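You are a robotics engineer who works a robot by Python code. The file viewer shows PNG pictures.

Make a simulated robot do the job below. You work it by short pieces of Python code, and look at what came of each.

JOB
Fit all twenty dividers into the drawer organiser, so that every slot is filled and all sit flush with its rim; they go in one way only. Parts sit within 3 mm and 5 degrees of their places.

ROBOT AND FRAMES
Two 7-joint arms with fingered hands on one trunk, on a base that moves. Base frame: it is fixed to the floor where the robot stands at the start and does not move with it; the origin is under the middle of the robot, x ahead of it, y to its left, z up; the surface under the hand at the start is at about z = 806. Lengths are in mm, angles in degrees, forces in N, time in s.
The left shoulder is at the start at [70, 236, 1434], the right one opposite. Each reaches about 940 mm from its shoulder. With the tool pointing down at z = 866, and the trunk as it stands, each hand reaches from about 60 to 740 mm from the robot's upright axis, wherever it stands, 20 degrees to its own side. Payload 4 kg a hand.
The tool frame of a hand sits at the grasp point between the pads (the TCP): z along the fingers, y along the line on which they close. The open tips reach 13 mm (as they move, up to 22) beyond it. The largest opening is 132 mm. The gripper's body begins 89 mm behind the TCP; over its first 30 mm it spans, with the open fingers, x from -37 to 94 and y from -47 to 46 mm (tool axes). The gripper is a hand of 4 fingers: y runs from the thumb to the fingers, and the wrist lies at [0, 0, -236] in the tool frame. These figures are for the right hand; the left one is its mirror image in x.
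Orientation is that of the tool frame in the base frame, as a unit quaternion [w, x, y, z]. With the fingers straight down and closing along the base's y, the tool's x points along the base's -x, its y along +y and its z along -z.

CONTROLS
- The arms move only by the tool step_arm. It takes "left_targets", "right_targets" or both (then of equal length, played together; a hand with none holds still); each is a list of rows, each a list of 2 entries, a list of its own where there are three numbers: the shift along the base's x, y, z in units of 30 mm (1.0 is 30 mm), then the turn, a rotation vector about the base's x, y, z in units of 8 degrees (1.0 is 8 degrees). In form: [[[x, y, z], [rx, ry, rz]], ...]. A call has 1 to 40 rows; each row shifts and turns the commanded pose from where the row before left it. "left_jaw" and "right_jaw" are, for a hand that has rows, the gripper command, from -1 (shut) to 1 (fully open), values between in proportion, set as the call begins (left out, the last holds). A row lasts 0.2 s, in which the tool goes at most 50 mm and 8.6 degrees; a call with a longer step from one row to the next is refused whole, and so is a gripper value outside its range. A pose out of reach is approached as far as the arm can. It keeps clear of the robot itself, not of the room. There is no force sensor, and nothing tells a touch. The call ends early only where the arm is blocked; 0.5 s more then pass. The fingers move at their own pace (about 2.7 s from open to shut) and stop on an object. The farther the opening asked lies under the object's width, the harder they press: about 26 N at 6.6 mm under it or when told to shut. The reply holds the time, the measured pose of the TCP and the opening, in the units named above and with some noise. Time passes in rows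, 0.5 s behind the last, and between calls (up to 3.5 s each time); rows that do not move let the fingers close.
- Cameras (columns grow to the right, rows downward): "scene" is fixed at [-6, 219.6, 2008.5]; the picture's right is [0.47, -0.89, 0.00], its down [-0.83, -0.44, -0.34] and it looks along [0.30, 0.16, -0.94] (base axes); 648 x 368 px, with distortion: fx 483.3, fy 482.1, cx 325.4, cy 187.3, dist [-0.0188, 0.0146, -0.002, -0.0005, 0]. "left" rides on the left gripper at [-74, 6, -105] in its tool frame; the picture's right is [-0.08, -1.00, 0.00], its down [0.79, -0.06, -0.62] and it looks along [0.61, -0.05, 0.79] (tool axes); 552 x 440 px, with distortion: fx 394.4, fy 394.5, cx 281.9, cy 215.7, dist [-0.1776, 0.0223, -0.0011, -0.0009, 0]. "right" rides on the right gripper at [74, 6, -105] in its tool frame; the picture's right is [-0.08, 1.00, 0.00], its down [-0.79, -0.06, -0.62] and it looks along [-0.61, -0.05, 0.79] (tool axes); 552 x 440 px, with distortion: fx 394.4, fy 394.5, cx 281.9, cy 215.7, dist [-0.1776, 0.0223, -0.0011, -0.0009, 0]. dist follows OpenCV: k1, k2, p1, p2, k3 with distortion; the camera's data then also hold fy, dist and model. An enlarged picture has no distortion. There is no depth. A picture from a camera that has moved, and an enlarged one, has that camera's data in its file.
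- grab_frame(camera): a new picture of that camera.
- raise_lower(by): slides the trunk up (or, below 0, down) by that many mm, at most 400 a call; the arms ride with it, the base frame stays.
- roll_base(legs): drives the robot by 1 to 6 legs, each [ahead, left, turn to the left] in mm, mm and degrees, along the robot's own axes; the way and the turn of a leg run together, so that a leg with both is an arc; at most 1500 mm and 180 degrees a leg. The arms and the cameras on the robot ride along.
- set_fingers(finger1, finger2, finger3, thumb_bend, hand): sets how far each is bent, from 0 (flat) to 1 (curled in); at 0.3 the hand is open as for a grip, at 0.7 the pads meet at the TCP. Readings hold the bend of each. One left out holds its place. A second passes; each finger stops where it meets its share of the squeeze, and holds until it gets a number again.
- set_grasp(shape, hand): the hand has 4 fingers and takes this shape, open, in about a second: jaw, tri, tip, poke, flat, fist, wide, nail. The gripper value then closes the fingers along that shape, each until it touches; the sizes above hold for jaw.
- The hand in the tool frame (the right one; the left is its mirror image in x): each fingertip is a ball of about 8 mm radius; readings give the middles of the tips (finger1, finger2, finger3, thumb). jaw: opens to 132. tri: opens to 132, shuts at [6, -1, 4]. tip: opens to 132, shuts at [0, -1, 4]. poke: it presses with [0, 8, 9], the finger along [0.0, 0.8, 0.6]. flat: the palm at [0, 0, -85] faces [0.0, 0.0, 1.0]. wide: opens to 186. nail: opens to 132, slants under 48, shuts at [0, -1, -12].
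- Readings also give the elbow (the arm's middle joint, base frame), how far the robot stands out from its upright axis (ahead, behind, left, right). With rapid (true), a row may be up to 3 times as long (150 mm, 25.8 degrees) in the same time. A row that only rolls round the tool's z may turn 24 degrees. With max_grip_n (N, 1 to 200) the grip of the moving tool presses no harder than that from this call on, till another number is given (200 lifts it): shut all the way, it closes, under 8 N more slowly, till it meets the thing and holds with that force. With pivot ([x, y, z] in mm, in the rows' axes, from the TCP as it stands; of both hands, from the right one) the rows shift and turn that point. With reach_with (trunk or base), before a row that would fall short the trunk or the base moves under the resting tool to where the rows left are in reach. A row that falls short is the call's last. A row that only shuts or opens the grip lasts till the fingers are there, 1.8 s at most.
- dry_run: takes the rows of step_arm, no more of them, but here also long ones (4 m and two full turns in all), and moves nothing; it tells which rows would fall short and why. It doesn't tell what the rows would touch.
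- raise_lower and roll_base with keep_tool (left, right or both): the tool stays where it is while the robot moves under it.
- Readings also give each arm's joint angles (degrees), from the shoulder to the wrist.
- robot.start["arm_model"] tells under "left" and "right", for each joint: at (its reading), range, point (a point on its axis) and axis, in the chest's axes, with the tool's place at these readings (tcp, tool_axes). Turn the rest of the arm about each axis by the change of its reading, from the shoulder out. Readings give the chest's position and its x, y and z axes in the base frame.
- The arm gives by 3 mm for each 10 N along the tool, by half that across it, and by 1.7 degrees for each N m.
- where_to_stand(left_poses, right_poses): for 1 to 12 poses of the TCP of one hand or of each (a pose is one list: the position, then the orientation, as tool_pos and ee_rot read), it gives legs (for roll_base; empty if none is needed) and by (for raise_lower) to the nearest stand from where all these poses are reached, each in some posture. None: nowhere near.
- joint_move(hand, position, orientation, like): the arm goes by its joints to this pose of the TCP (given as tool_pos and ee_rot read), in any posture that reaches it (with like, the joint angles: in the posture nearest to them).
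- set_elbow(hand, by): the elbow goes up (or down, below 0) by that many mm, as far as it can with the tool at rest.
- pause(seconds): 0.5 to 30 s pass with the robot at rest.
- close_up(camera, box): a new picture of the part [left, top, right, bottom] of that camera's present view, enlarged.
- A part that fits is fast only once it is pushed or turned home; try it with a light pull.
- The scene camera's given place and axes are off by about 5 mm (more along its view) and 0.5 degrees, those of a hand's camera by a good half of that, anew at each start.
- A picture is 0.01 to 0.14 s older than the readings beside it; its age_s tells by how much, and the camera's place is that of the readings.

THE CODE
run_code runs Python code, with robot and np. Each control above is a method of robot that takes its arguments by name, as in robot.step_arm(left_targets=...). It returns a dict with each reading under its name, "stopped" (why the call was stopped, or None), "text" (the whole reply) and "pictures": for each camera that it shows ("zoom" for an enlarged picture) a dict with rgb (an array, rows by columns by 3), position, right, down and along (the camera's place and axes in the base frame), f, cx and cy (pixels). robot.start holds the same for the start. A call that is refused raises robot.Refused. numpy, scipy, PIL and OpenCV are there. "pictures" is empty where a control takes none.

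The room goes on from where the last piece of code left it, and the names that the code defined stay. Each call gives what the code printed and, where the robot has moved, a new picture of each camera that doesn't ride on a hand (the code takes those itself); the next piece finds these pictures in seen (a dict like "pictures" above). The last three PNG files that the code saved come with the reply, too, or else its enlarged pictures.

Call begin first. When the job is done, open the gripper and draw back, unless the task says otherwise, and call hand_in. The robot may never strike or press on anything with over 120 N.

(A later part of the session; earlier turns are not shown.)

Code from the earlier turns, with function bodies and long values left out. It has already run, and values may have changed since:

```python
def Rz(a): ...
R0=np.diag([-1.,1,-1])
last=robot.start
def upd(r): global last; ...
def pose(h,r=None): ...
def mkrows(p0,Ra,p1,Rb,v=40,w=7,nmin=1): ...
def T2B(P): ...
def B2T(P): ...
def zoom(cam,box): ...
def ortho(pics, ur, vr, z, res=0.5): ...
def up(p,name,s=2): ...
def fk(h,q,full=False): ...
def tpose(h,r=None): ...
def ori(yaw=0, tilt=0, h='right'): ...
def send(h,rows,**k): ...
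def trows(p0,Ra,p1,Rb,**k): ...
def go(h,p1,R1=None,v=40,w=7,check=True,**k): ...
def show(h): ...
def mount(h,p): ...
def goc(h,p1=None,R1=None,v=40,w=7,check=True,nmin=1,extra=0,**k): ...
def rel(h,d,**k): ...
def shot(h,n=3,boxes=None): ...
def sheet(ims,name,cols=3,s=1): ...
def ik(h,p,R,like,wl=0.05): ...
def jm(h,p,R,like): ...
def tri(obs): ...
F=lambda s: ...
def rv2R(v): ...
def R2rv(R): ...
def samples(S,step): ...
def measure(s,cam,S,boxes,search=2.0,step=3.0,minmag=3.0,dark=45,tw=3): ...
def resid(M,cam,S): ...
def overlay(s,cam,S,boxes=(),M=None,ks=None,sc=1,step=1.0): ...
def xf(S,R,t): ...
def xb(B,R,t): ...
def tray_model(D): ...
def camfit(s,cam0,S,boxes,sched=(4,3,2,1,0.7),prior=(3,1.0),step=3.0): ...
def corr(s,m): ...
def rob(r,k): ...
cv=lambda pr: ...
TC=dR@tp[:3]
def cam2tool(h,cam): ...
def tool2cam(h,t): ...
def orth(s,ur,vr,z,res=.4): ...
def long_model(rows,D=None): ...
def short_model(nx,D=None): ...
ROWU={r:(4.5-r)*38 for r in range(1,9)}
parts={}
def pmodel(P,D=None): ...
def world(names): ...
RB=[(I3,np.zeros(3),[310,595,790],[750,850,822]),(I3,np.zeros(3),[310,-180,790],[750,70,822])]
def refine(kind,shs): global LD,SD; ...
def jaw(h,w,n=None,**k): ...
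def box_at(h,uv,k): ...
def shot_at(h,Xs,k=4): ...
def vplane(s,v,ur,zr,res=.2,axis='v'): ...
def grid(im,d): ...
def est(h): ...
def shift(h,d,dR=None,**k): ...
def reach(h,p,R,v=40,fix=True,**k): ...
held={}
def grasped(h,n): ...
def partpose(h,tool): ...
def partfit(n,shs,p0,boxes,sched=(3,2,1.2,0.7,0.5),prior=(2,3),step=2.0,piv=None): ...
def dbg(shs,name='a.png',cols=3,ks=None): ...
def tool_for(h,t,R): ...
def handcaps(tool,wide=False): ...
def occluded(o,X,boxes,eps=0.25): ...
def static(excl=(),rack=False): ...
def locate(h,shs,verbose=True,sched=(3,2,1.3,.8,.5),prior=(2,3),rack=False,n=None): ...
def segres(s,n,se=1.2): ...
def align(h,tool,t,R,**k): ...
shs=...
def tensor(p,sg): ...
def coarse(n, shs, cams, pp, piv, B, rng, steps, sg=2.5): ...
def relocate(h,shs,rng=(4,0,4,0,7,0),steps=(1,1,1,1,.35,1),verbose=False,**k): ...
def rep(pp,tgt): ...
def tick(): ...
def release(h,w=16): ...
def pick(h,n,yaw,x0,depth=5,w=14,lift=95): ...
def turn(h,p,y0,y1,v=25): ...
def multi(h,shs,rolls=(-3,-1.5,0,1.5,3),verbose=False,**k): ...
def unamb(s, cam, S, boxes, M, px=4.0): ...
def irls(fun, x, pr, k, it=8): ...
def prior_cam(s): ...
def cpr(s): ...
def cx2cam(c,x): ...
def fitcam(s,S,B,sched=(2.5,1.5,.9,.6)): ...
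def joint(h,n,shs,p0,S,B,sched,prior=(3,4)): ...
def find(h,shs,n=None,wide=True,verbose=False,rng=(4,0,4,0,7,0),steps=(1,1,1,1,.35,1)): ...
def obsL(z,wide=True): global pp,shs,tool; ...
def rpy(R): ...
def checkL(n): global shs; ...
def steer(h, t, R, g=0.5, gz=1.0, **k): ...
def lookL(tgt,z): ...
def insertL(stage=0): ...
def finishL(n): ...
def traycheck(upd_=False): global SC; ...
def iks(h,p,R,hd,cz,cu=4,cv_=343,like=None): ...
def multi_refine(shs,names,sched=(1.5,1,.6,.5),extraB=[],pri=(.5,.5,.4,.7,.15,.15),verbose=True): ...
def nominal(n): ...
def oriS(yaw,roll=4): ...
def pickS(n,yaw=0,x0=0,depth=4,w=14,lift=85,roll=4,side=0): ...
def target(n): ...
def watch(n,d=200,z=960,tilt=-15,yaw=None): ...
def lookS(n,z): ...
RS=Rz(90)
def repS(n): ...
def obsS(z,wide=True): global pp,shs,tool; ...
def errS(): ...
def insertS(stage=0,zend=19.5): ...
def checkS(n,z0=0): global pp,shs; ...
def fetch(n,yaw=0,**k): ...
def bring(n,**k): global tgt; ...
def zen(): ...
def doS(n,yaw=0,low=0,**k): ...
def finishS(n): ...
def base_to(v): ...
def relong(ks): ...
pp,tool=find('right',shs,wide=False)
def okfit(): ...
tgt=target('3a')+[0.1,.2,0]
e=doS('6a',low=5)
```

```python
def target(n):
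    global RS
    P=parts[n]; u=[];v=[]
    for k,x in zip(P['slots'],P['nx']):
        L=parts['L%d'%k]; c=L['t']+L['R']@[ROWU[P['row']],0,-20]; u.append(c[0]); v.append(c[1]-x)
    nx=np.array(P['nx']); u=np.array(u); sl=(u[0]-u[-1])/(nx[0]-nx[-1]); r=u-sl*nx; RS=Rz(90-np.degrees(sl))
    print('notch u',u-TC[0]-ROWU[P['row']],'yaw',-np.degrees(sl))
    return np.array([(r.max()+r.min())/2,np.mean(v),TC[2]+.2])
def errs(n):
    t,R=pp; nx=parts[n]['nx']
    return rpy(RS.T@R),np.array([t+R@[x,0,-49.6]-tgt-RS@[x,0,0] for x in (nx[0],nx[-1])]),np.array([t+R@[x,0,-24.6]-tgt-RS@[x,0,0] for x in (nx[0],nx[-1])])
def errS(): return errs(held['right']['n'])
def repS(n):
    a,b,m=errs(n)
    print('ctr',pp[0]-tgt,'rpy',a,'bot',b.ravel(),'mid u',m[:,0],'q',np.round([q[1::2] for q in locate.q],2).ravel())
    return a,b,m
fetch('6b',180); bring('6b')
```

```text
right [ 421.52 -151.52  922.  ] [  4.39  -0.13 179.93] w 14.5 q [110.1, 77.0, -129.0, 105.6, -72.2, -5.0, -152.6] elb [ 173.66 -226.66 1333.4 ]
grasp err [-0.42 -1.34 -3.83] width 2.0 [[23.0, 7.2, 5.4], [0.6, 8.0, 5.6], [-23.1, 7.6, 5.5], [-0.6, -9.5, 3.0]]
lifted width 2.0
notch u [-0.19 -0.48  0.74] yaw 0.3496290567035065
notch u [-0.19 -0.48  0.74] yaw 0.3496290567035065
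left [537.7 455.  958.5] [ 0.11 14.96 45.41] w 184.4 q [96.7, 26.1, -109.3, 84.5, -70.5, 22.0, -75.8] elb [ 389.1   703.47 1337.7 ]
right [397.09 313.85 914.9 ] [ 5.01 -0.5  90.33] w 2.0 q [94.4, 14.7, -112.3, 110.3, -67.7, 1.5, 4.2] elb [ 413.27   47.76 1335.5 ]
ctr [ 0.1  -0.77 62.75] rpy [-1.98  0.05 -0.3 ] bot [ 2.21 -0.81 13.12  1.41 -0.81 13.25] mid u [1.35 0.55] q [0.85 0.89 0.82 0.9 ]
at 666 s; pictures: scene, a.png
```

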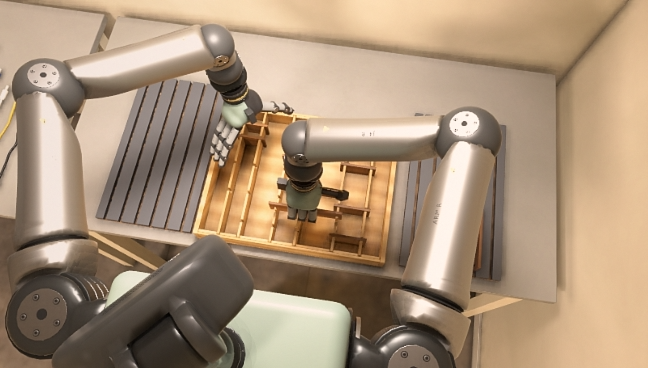

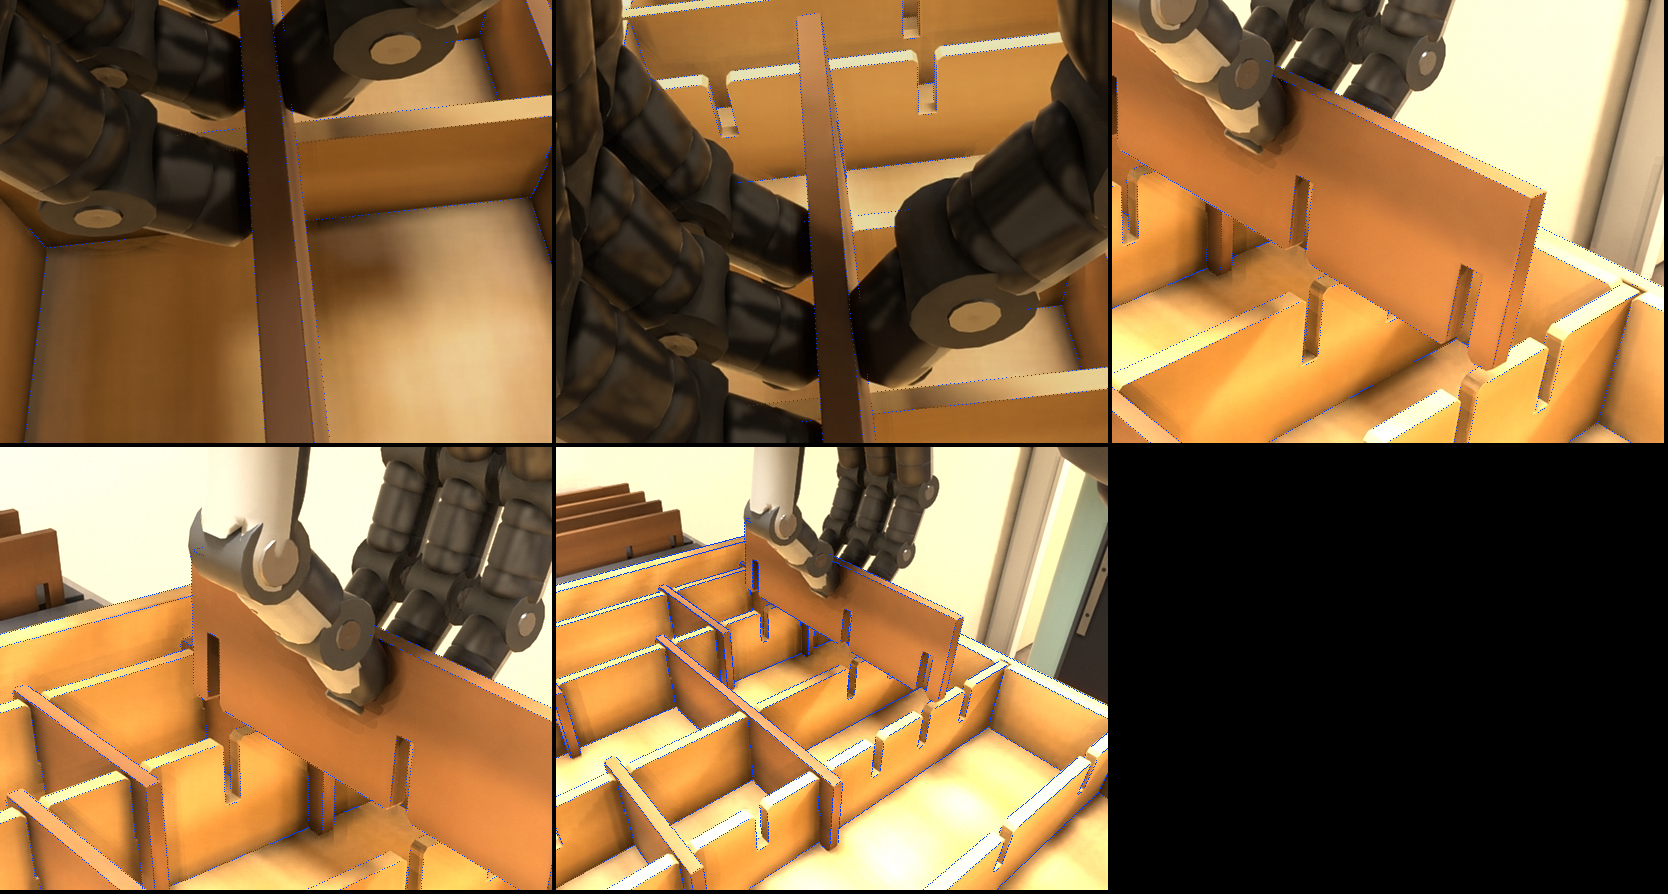

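```python
insertS(zend=zen()); e=finishS('6b'); dbg(shs[1:],'b.png',cols=2)
assert e.max()<1.2
P=parts['3c']; jaw('right',12.5); print(last['right_grip_width'],last['right_fingertips'])
goc('right',np.r_[P['t'][:2],925],oriS(0,6),v=45)
gp=P['t']+[0,-1.0,0]
reach('right',gp+[0,0,18],oriS(0,6))
s=shot_at('right',[gp+[0,0,0],gp+[60,0,0]],[1.6,1.6]); S,B=world([n for n in ('2b','3c','4b','5c')])
fitcam(s,S,B+RB+handcaps(est('right'))); tl=cam2tool('right',s['cam']); print(tl[0]-P['t'],rpy(tl[1]@R0.T),s['cx'])
locate.dbg=(S,B+RB+handcaps(tl)); dbg([s],'a.png',cols=2)
```

```text
ctr [-1.54 -0.62 54.14] rpy [-0.07 -0.13  0.07] bot [-1.57 -0.51  4.71 -1.39 -0.51  4.37] mid u [-1.6  -1.42] q [0.84 0.87 0.82 0.89]
ctr [ 0.39  0.16 53.08] rpy [-0.07 -0.14  0.08] bot [0.35 0.28 3.66 0.55 0.28 3.3 ] mid u [0.32 0.52] q [0.81 0.87 0.83 0.88]
ctr [-0.46  0.55 43.09] rpy [-0.09  0.36  0.1 ] bot [-0.51  0.23 -6.99 -0.24  0.23 -6.02] mid u [-0.55 -0.28] q [0.84 0.89 0.83 0.88]
ctr [ 0.23  0.21 28.39] rpy [ 0.22 -0.48 -0.55] bot [  0.77   0.62 -20.57  -0.68   0.62 -21.83] mid u [ 0.87 -0.59] q [0.84 0.9  0.8  0.86]
ctr [ 0.31  0.53 28.56] rpy [ 0.39 -0.06 -0.29] bot [  0.36   0.59 -20.95  -0.41   0.59 -21.12] mid u [ 0.53 -0.25] q [0.87 0.86 0.79 0.85]
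ctr [ 0.37 -0.62 19.39] rpy [ 0.18 -0.27 -0.39] bot [  0.74  -0.38 -29.84  -0.3   -0.38 -30.57] mid u [ 0.81 -0.22] q [0.88 0.88 0.81 0.86]
ctr [0.28 0.11 0.26] rpy [ 0.09  0.07 -0.49] bot [  0.86   0.05 -49.43  -0.45   0.05 -49.25] mid u [ 0.9  -0.41] q [0.66 0.89 0.78 0.91]
6b top ends over rim [0.35 0.56]
L3 [0.24 0.26 0.14] [ 0.11 -0.    0.1 ] sd [0.07 0.06 0.04]
L4 [0.33 0.39 0.19] [-0.15 -0.    0.09] sd [0.07 0.07 0.04]
L5 [0.35 0.14 0.13] [-0.22  0.   -0.02] sd [0.08 0.1  0.05]
right 248 0.88
left 2762 0.7
13.6 [[22.0, 14.9, 4.6], [-0.3, 15.2, 5.6], [-22.5, 13.5, 4.9], [0.9, -16.1, 4.4]]
[ 1.52  0.22 18.61] [ 6.13 -0.25 -0.29] [ 0.85 -0.28  0.76  0.07 -0.11  0.04]
at 682 s; pictures: scene, b.png, a.png
```

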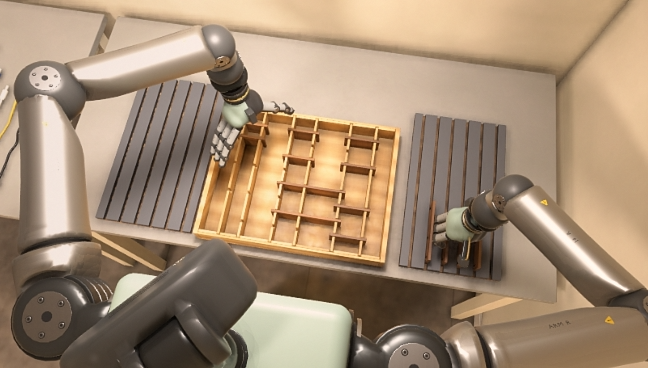

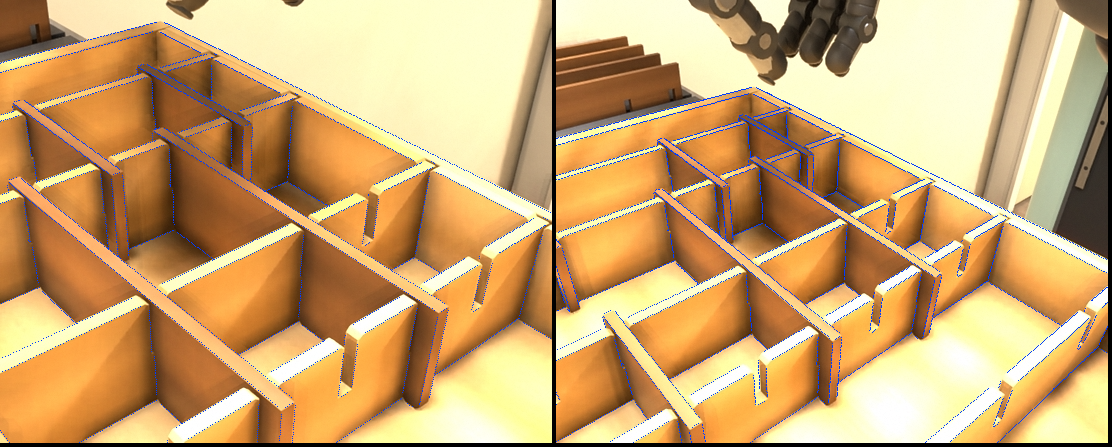

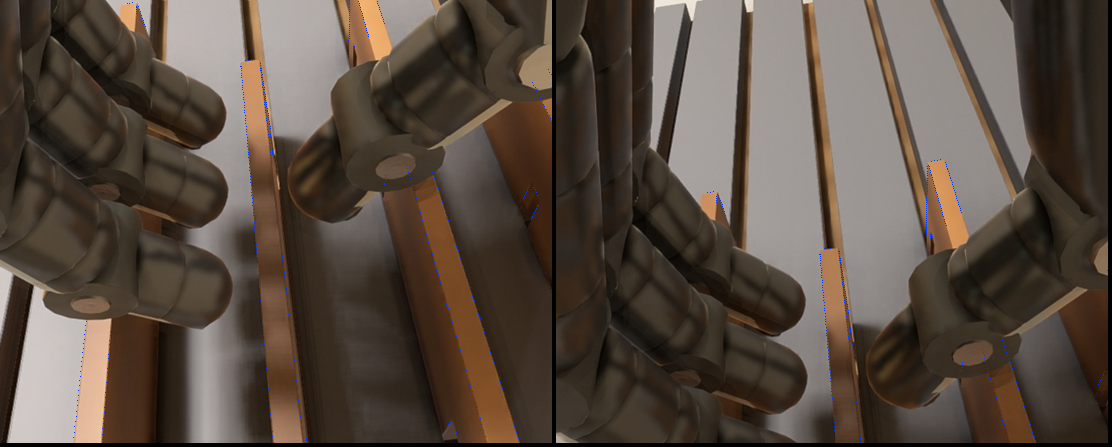

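```python
h='right'
shift(h,[-1.2,-.9,-22.2],v=8,extra=1); print(est(h)[0]-P['t'])
jaw(h,0,n=5); grasped(h,'3c'); held[h]['t'][1]=.3; print(last['right_grip_width'],last['right_fingertips'])
shift(h,[0,0,24],v=8); shift(h,[0,0,61],v=25)
bring('3c'); insertS(zend=zen()); steer('right',tgt+[0,0,zen()-6],RS,v=3); e=finishS('3c'); dbg(shs[1:],'b.png',cols=2)
```

```text
[ 0.2   0.22 -1.83]
2.8 [[23.7, 7.6, 4.8], [-0.5, 8.6, 5.4], [-22.7, 8.0, 4.7], [-0.5, -9.8, 2.1]]
notch u [0.33 0.35] yaw 0.01118449379564553
notch u [0.33 0.35] yaw 0.01118449379564553
left [447.1  426.22 960.3 ] [ -0.14  15.08 135.  ] w 184.4 q [88.7, 36.8, -97.3, 124.0, -72.4, -15.4, 39.5] elb [ 360.85  761.44 1301.  ]
right [585.97 284.15 915.5 ] [ 6.3  -0.12 90.02] w 2.9 q [94.9, 6.4, -118.3, 66.0, -69.0, 20.9, -28.8] elb [ 417.41   99.18 1329.4 ]
ctr [-0.38 -1.08 63.18] rpy [ 0.57  0.12 -0.01] bot [-0.87 -1.19 13.48 -0.88 -1.19 13.68] mid u [-0.62 -0.63] q [0.75 0.68 0.76 0.79]
ctr [ 0.32  1.12 54.37] rpy [ 0.23  0.14 -0.05] bot [0.16 1.   4.66 0.08 1.   4.88] mid u [0.26 0.18] q [0.75 0.73 0.77 0.82]
ctr [ 0.83 -0.14 53.38] rpy [ 0.19  0.07 -0.03] bot [ 0.69 -0.2   3.73  0.64 -0.2   3.83] mid u [0.77 0.73] q [0.76 0.75 0.75 0.83]
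ctr [ 0.71  0.67 43.14] rpy [ 0.6   0.26 -0.16] bot [ 0.32  0.44 -6.67  0.06  0.45 -6.25] mid u [0.58 0.33] q [0.75 0.79 0.77 0.86]
ctr [-0.12  0.48 29.26] rpy [ 0.02  0.19 -0.11] bot [ -0.05   0.32 -20.49  -0.23   0.32 -20.19] mid u [-0.04 -0.22] q [0.78 0.74 0.82 0.83]
ctr [ 0.42  0.22 17.84] rpy [0.1  0.29 0.03] bot [  0.32  -0.04 -32.     0.36  -0.04 -31.53] mid u [0.36 0.4 ] q [0.79 0.81 0.77 0.78]
ctr [-0.06 -0.06  0.11] rpy [0.39 0.14 0.01] bot [ -0.4   -0.17 -49.6   -0.39  -0.17 -49.38] mid u [-0.23 -0.22] q [0.74 0.76 0.79 0.89]
3c top ends over rim [0.17 0.45]
L4 [0.01 0.45 0.18] [-0.33 -0.01  0.03] sd [0.09 0.06 0.04]
L5 [0.35 0.12 0.13] [-0.11  0.    0.01] sd [0.06 0.08 0.04]
right 270 0.86
left 2290 0.66
at 704 s; pictures: scene, a.png, b.png
```

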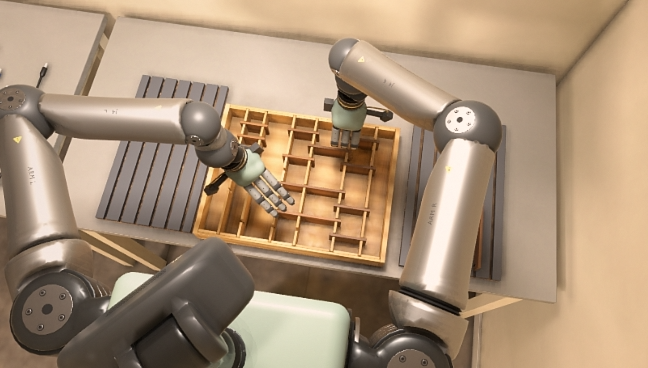

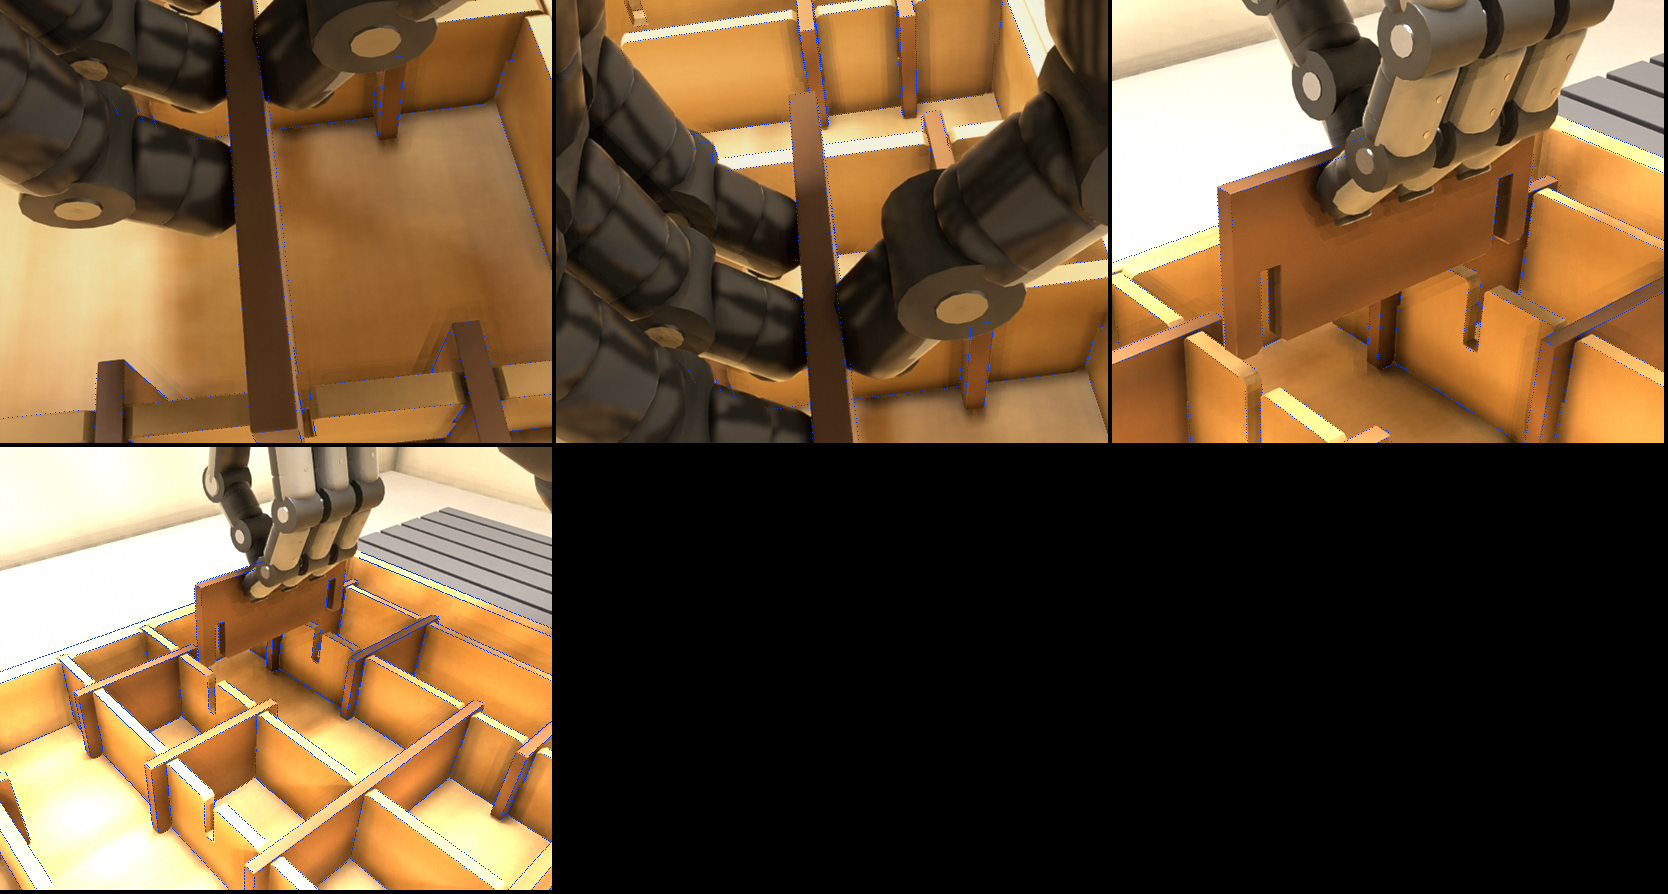

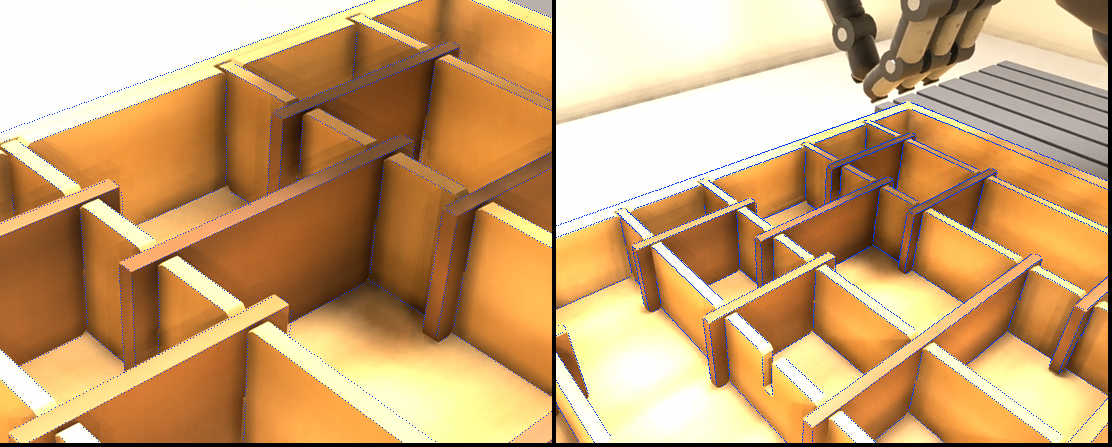

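```python
def retarget(n):
    global tgt,pp,tool
    relong(parts[n]['slots']); tgt=target(n); pp,tool=find('right',shs,wide=False); repS(n); dbg(shs,'a.png',cols=3)
fetch('2b',180); bring('2b'); retarget('2b')
```

```text
right [408.66   5.67 919.9 ] [  5.05  -0.34 179.67] w 15.4 q [108.7, 59.0, -130.2, 122.4, -69.0, -6.8, -120.0] elb [ 266.03 -179.6  1358.3 ]
grasp err [ 0.71 -0.04 -4.64] width 2.7 [[23.6, 8.1, 5.2], [0.3, 7.6, 4.7], [-22.6, 8.3, 5.2], [0.2, -9.0, 2.8]]
lifted width 2.7
notch u [ 0.03 -0.29  0.24] yaw 0.09624311785089731
notch u [ 0.03 -0.29  0.24] yaw 0.09624311785089731
left [576.9  597.62 958.4 ] [-0.25 15.13 44.95] w 184.4 q [99.7, 33.5, -119.6, 72.9, -70.3, 29.5, -96.0] elb [ 367.69  746.21 1356.  ]
right [435.09 452.55 914.  ] [ 5.15  0.29 90.61] w 2.7 q [92.7, -8.1, -109.1, 81.9, -71.2, 10.3, 0.3] elb [ 406.14  184.81 1317.2 ]
ctr [-0.56 -1.33 62.47] rpy [-1.02  0.09 -0.18] bot [ 0.53 -1.41 12.77  0.13 -1.41 12.98] mid u [ 0.08 -0.32] q [0.9  0.88 0.71 0.84]
L1 [0.42 0.12 0.2 ] [0.03 0.02 0.06] sd [0.08 0.05 0.04]
L2 [-0.17  0.21  0.16] [-0.08  0.01 -0.02] sd [0.07 0.06 0.04]
L3 [0.24 0.2  0.16] [ 0.07 -0.01  0.02] sd [0.07 0.1  0.05]
right 245 0.96
left 2343 0.66
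notch u [ 0.41 -0.18  0.25] yaw -0.07557848127862449
ctr [-0.54 -1.21 62.55] rpy [-1.02  0.09 -0.03] bot [ 0.38 -1.3  12.85  0.32 -1.3  13.06] mid u [-0.07 -0.13] q [0.92 0.9  0.71 0.85]
at 723 s; pictures: scene, a.png
```

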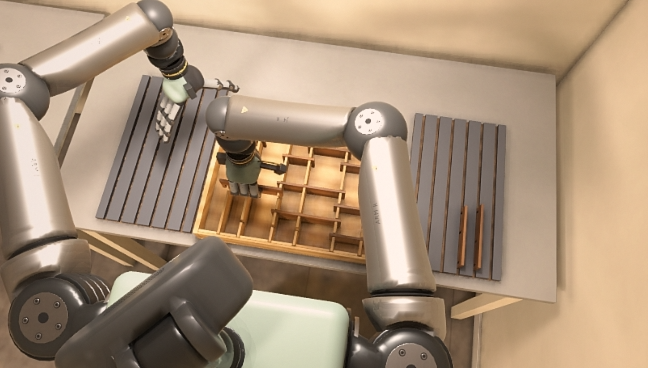

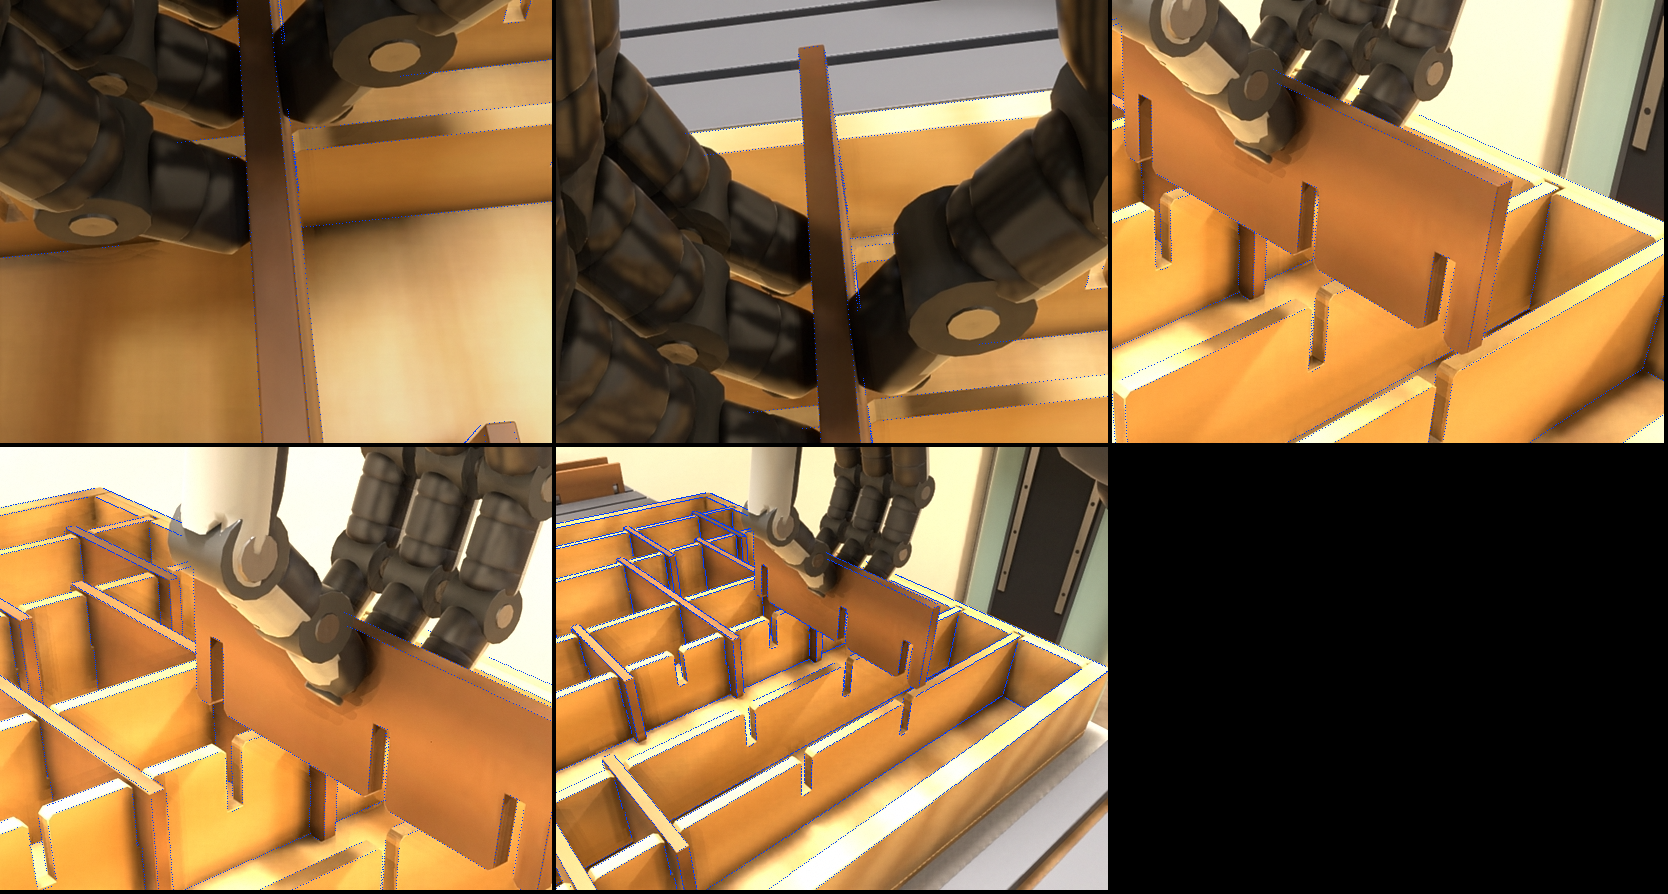

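```python
insertS(zend=zen()); e=finishS('2b'); dbg(shs[1:],'b.png',cols=2)
assert e.max()<1.2
fetch('4b'); traycheck()
goc('right',[480,280,940],oriS(90,5),v=30); base_to(450)
bring('4b'); retarget('4b')
```

```text
ctr [-0.91 -0.43 54.91] rpy [-0.05 -0.11 -0.04] bot [-0.83 -0.33  5.44 -0.91 -0.33  5.19] mid u [-0.85 -0.93] q [0.89 0.89 0.7  0.85]
ctr [-0.54  0.46 53.83] rpy [-0.03 -0.13 -0.08] bot [-0.41  0.57  4.38 -0.6   0.57  4.09] mid u [-0.43 -0.61] q [0.9  0.89 0.7  0.84]
ctr [-1.77 -0.39 43.22] rpy [-0.94 -0.23  0.24] bot [-1.23 -0.19 -6.11 -0.69 -0.19 -6.63] mid u [-1.64 -1.1 ] q [0.8  0.96 0.7  0.86]
ctr [ 0.04 -0.27 27.94] rpy [0.81 0.07 0.31] bot [ -1.01  -0.33 -21.73  -0.32  -0.33 -21.57] mid u [-0.66  0.03] q [0.86 0.95 0.68 0.81]
ctr [ 0.34  0.06 19.43] rpy [0.41 0.16 0.21] bot [ -0.26  -0.08 -30.35   0.22  -0.07 -30.  ] mid u [-0.08  0.4 ] q [0.76 0.91 0.68 0.88]
ctr [-0.17  0.17  0.07] rpy [-0.55  0.12  0.29] bot [ -0.02   0.07 -49.66   0.63   0.07 -49.39] mid u [-0.26  0.39] q [0.6  0.8  0.7  0.91]
2b top ends over rim [0.11 0.43]
L1 [0.32 0.22 0.18] [0.   0.01 0.02] sd [0.09 0.05 0.04]
L2 [0.27 0.25 0.18] [-0.15  0.01 -0.02] sd [0.06 0.06 0.04]
L3 [0.43 0.23 0.11] [-0.03 -0.02  0.  ] sd [0.06 0.07 0.04]
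right 208 0.74
left 3105 0.68
right [408.31 -75.57 920.4 ] [ 4.86 -0.09 -0.07] w 14.6 q [96.5, 79.2, -112.9, 112.9, -71.4, -1.4, 33.1] elb [ 164.08 -227.9  1310.5 ]
grasp err [ 0.39  0.51 -2.23] width 3.3 [[23.0, 7.6, 4.6], [0.3, 8.1, 5.4], [-23.0, 8.4, 4.7], [-0.3, -8.8, 2.8]]
lifted width 3.3
tray moved by [-0.04  0.05 -0.02] 1653 0.7604355716878403
base None [ -3.36 447.93   0.  ] 18.3
left [577.25 596.13 959.1 ] [-0.06 15.02 44.88] w 184.4 q [98.0, 25.1, -113.8, 74.5, -70.4, 27.1, -84.6] elb [ 391.81  802.89 1345.1 ]
right [477.66 277.9  934.  ] [ 4.86 -0.44 89.6 ] w 3.5 q [101.1, 32.7, -117.0, 105.6, -68.4, 8.1, -18.5] elb [ 369.48   46.93 1357.2 ]
notch u [0.31 0.27 0.43] yaw 0.053220609411280415
notch u [0.31 0.27 0.43] yaw 0.053220609411280415
left [368.85 595.02 959.4 ] [  0.08  15.25 135.15] w 184.4 q [88.9, 50.8, -100.7, 141.6, -72.0, -20.3, 42.7] elb [ 309.17  927.74 1301.4 ]
right [512.37 453.31 916.9 ] [ 4.74 -0.11 90.09] w 3.3 q [95.2, 4.1, -113.8, 81.0, -68.6, 13.1, -13.0] elb [ 412.03  219.63 1331.9 ]
ctr [ 1.04 -1.02 63.36] rpy [-1.49 -0.18 -0.79] bot [ 3.22 -0.88 13.98  1.45 -0.87 13.57] mid u [2.56 0.8 ] q [0.93 0.86 0.7  0.86]
L1 [-0.27  0.15  0.18] [ 0.07  0.01 -0.01] sd [0.09 0.05 0.04]
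L2 [-0.01  0.23  0.18] [-0.05  0.   -0.03] sd [0.06 0.05 0.04]
L3 [0.21 0.26 0.12] [ 0.02 -0.03 -0.04] sd [0.07 0.08 0.05]
right 292 0.96
left 2837 0.65
notch u [-0.27 -0.01  0.22] yaw 0.2177852748689363
ctr [ 1.35 -1.07 63.32] rpy [-1.5  -0.18 -0.97] bot [ 3.73 -0.94 13.94  1.57 -0.93 13.54] mid u [3.08 0.91] q [0.94 0.86 0.73 0.86]
at 758 s; pictures: scene, b.png, a.png
```

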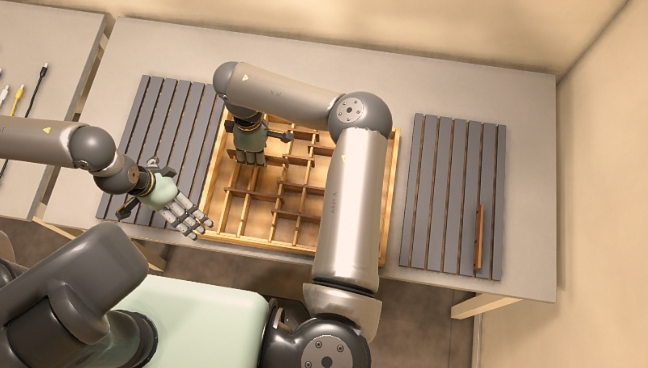

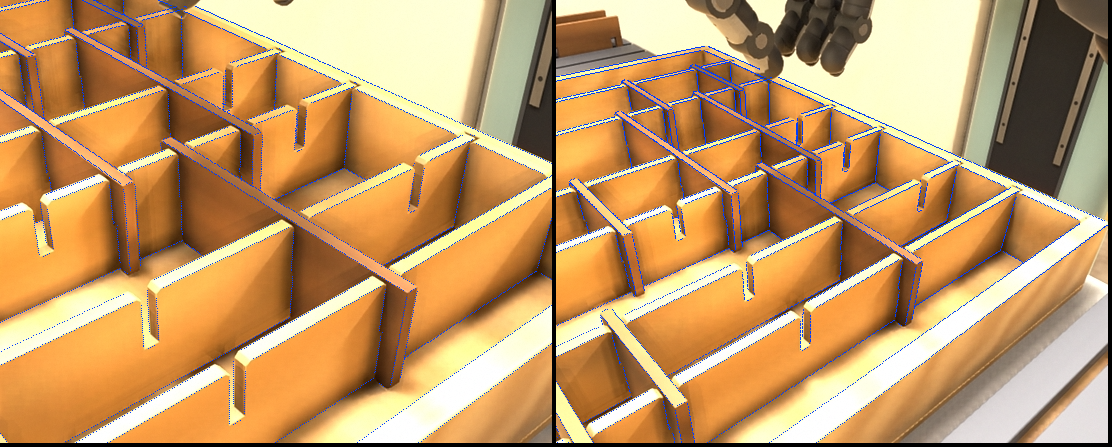

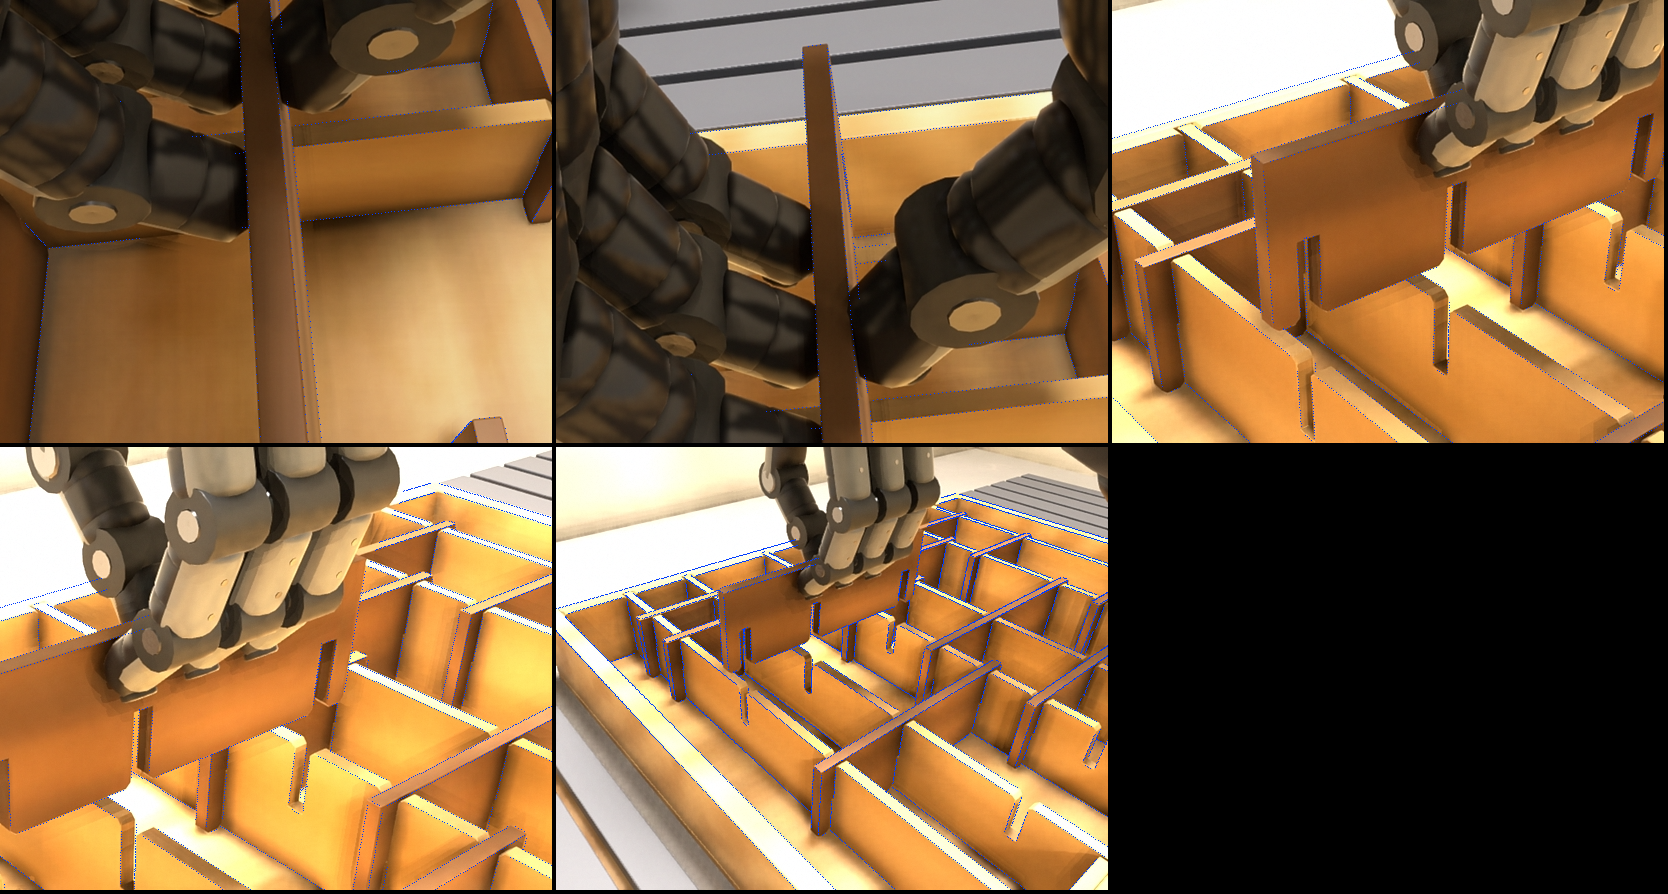

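```python
insertS(zend=zen()); e=finishS('4b'); dbg(shs[1:],'b.png',cols=2)
assert e.max()<1.2
goc('left',[500,600,965],ori(90,-15,'left'))
goc('right',[480,280,940],oriS(90,5),v=40); base_to(342)
fetch('5c'); bring('5c'); retarget('5c')
```

```text
ctr [ 0.3   0.68 54.81] rpy [ 0.15 -0.32 -0.51] bot [ 0.74  0.95  5.56 -0.39  0.96  4.86] mid u [ 0.81 -0.33] q [0.92 0.84 0.73 0.86]
ctr [-0.21  0.56 53.69] rpy [0.2  0.26 0.04] bot [-0.42  0.34  3.8  -0.34  0.34  4.38] mid u [-0.34 -0.25] q [0.97 0.87 0.73 0.86]
ctr [-0.07  0.72 42.74] rpy [ 0.18  0.25 -0.  ] bot [-0.21  0.5  -7.14 -0.22  0.5  -6.57] mid u [-0.14 -0.15] q [0.93 0.84 0.71 0.84]
ctr [ 0.35  0.59 29.16] rpy [-0.09 -0.13  0.04] bot [  0.39   0.7  -20.3    0.47   0.7  -20.59] mid u [0.35 0.43] q [0.93 0.89 0.7  0.81]
ctr [ 0.29  0.27 18.17] rpy [ 0.01  0.08 -0.02] bot [  0.31   0.2  -31.52   0.26   0.2  -31.34] mid u [0.31 0.26] q [0.95 0.92 0.72 0.76]
ctr [-0.06 -0.1   0.1 ] rpy [-0.14  0.03 -0.22] bot [  0.3   -0.12 -49.53  -0.19  -0.12 -49.47] mid u [ 0.24 -0.25] q [0.65 0.57 0.74 0.88]
4b top ends over rim [0.27 0.33]
L1 [-0.54  0.18  0.18] [ 0.02  0.01 -0.03] sd [0.1  0.05 0.04]
L2 [-0.18  0.3   0.17] [-0.14  0.   -0.03] sd [0.06 0.05 0.04]
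L3 [0.03 0.28 0.06] [-0.01 -0.03 -0.02] sd [0.06 0.06 0.04]
right 241 0.82
left 3459 0.71
base None [ -4.92 346.87   0.  ] 18.4
left [497.96 602.36 964.1 ] [ 0.17 15.38 90.53] w 184.4 q [92.8, 58.2, -102.5, 105.5, -68.5, 8.9, -41.9] elb [ 275.8  855.9 1321.9]
right [480.   282.07 942.2 ] [ 5.02  0.07 90.51] w 14.2 q [98.8, 16.8, -113.3, 98.1, -69.2, 10.1, -9.8] elb [ 406.67   32.67 1355.5 ]
right [ 412.04 -117.91  925.2 ] [5.01 0.11 0.16] w 14.2 q [99.0, 80.5, -115.0, 106.1, -72.0, 1.5, 24.7] elb [ 154.88 -231.17 1320.1 ]
grasp err [ 0.98 -0.71 -4.75] width 2.9 [[22.9, 8.4, 4.2], [0.5, 7.7, 5.4], [-23.1, 9.5, 3.8], [0.0, -9.2, 2.6]]
lifted width 3.0
notch u [-0.18  0.04  0.01] yaw 0.07769689490080256
notch u [-0.18  0.04  0.01] yaw 0.07769689490080256
left [499.56 539.34 960.2 ] [-0.12 14.66 45.07] w 184.4 q [98.2, 40.9, -111.2, 96.4, -70.7, 18.8, -79.5] elb [ 345.37  783.03 1346.2 ]
right [358.67 399.55 915.2 ] [ 4.76 -0.51 89.59] w 3.0 q [95.4, 0.4, -110.1, 106.5, -67.7, 3.9, 15.6] elb [ 413.52  135.67 1331.3 ]
ctr [-1.25 -0.58 64.  ] rpy [ 0.18 -0.09  0.41] bot [-1.9  -0.5  14.52 -0.92 -0.49 14.29] mid u [-1.82 -0.84] q [0.73 0.95 0.72 0.88]
L2 [0.33 0.33 0.18] [-0.5   0.01 -0.  ] sd [0.08 0.07 0.04]
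L3 [0.43 0.1  0.15] [ 0.12  0.   -0.04] sd [0.06 0.08 0.04]
L4 [0.22 0.22 0.19] [-0.89 -0.01  0.03] sd [0.13 0.12 0.05]
right 392 0.7
left 2237 0.64
notch u [0.33 0.43 0.22] yaw -0.04596809490850424
ctr [-1.58 -0.4  64.06] rpy [ 0.18 -0.1   0.54] bot [-2.38 -0.32 14.58 -1.09 -0.31 14.34] mid u [-2.3  -1.01] q [0.77 0.96 0.76 0.88]
at 793 s; pictures: scene, b.png, a.png
```

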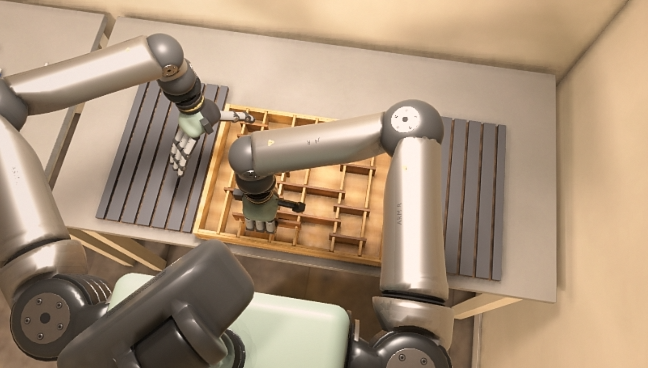

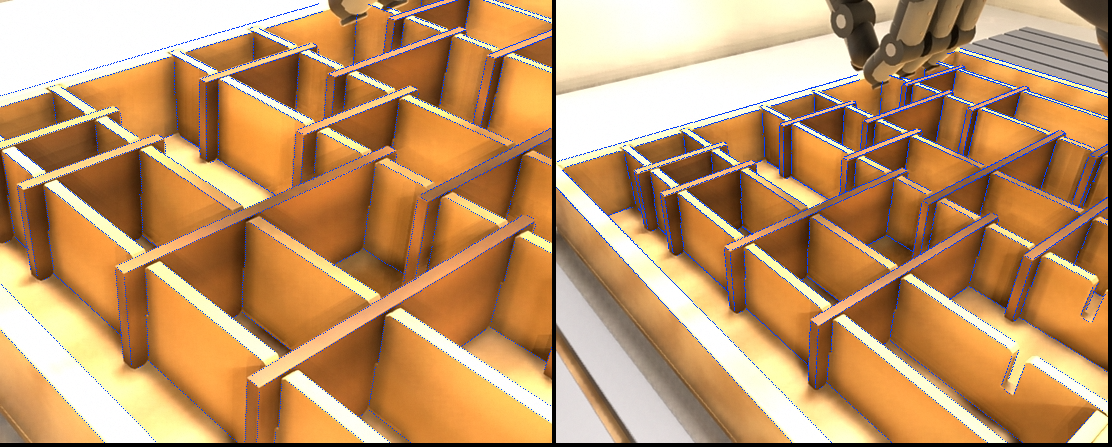

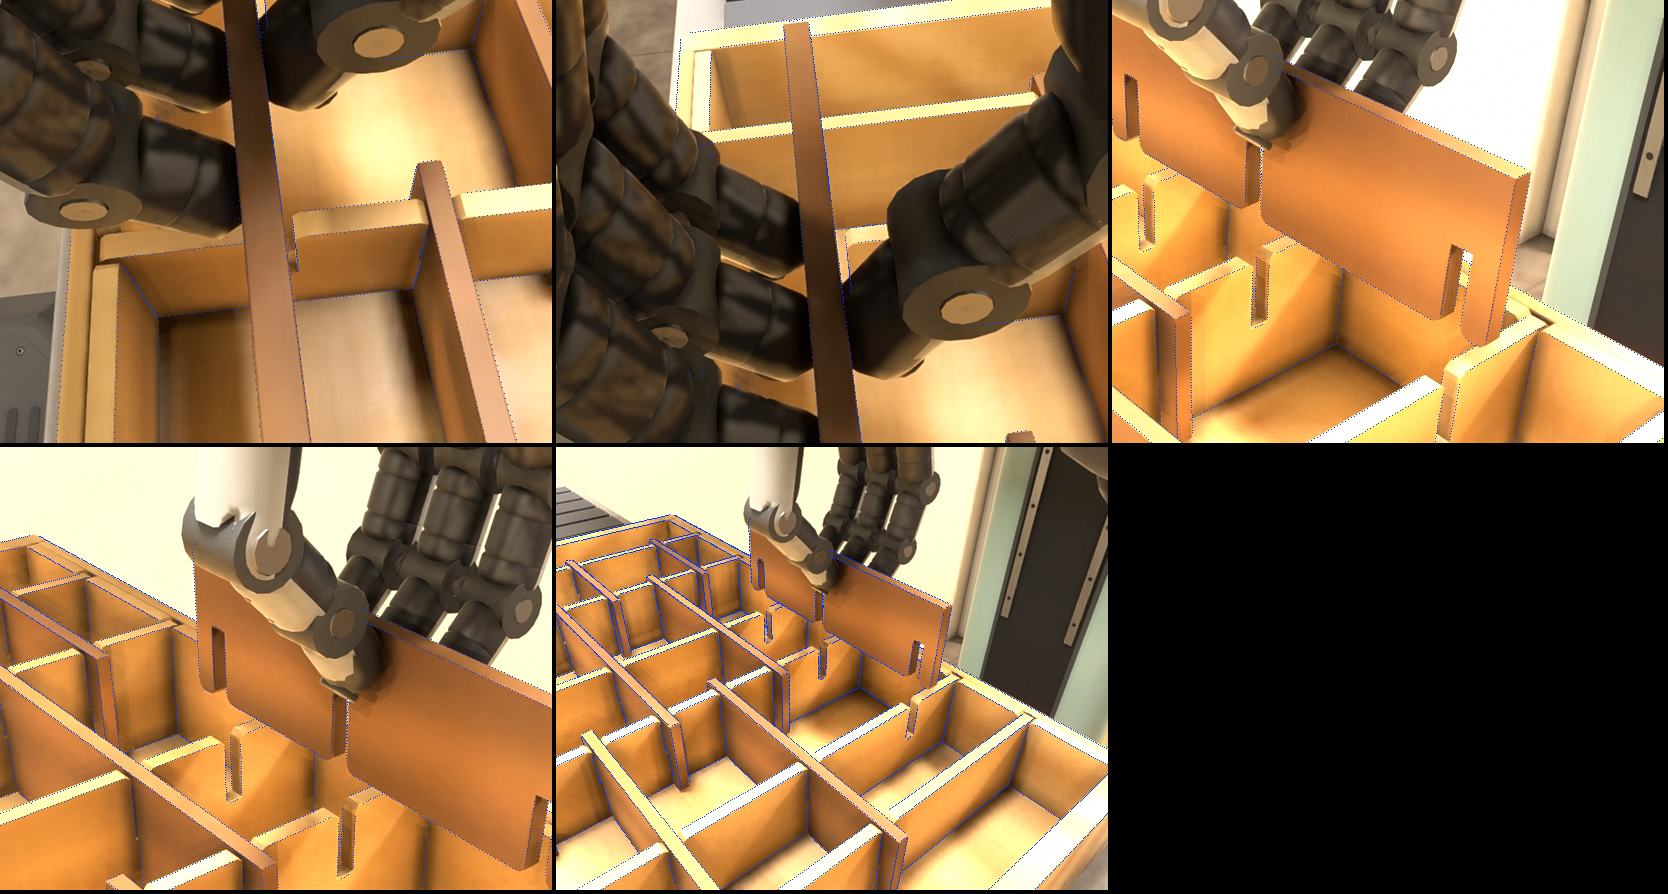

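```python
tgt=tgt-[.15,0,0]
insertS(zend=zen()); e=finishS('5c'); dbg(shs[1:],'b.png',cols=2)
```

```text
ctr [ 1.8   0.29 53.75] rpy [0.27 0.03 0.01] bot [1.55 0.27 4.12 1.58 0.27 4.18] mid u [1.67 1.7 ] q [0.75 0.94 0.76 0.87]
ctr [-0.28 -0.39 53.93] rpy [-0.2  -0.    0.03] bot [-0.14 -0.39  4.34 -0.06 -0.39  4.32] mid u [-0.23 -0.15] q [0.78 0.96 0.78 0.89]
ctr [ 0.44  0.5  43.09] rpy [-0.27  0.33  0.23] bot [ 0.4   0.22 -6.9   0.95  0.22 -6.11] mid u [0.28 0.83] q [0.79 0.98 0.76 0.85]
ctr [ 0.05  0.24 28.3 ] rpy [0.17 0.29 0.44] bot [ -0.62  -0.01 -21.64   0.44  -0.01 -20.95] mid u [-0.54  0.51] q [0.88 1.   0.75 0.82]
ctr [-0.27  0.51 20.9 ] rpy [-0.14 -0.19  0.17] bot [ -0.34   0.67 -28.47   0.05   0.67 -28.93] mid u [-0.41 -0.01] q [0.88 0.88 0.78 0.84]
ctr [-0.22 -0.03  0.23] rpy [0.   0.05 0.19] bot [ -0.46  -0.07 -49.43   0.01  -0.07 -49.31] mid u [-0.45  0.02] q [0.7  0.89 0.78 0.93]
5c top ends over rim [0.36 0.5 ]
L2 [0.15 0.25 0.17] [-0.6   0.    0.04] sd [0.1  0.07 0.05]
L3 [0.41 0.06 0.14] [-0.03 -0.   -0.03] sd [0.07 0.08 0.04]
L4 [0.6  0.21 0.2 ] [-1.4  -0.01 -0.02] sd [0.1  0.1  0.04]
right 324 0.74
left 2898 0.69
at 801 s; pictures: scene, b.png
```

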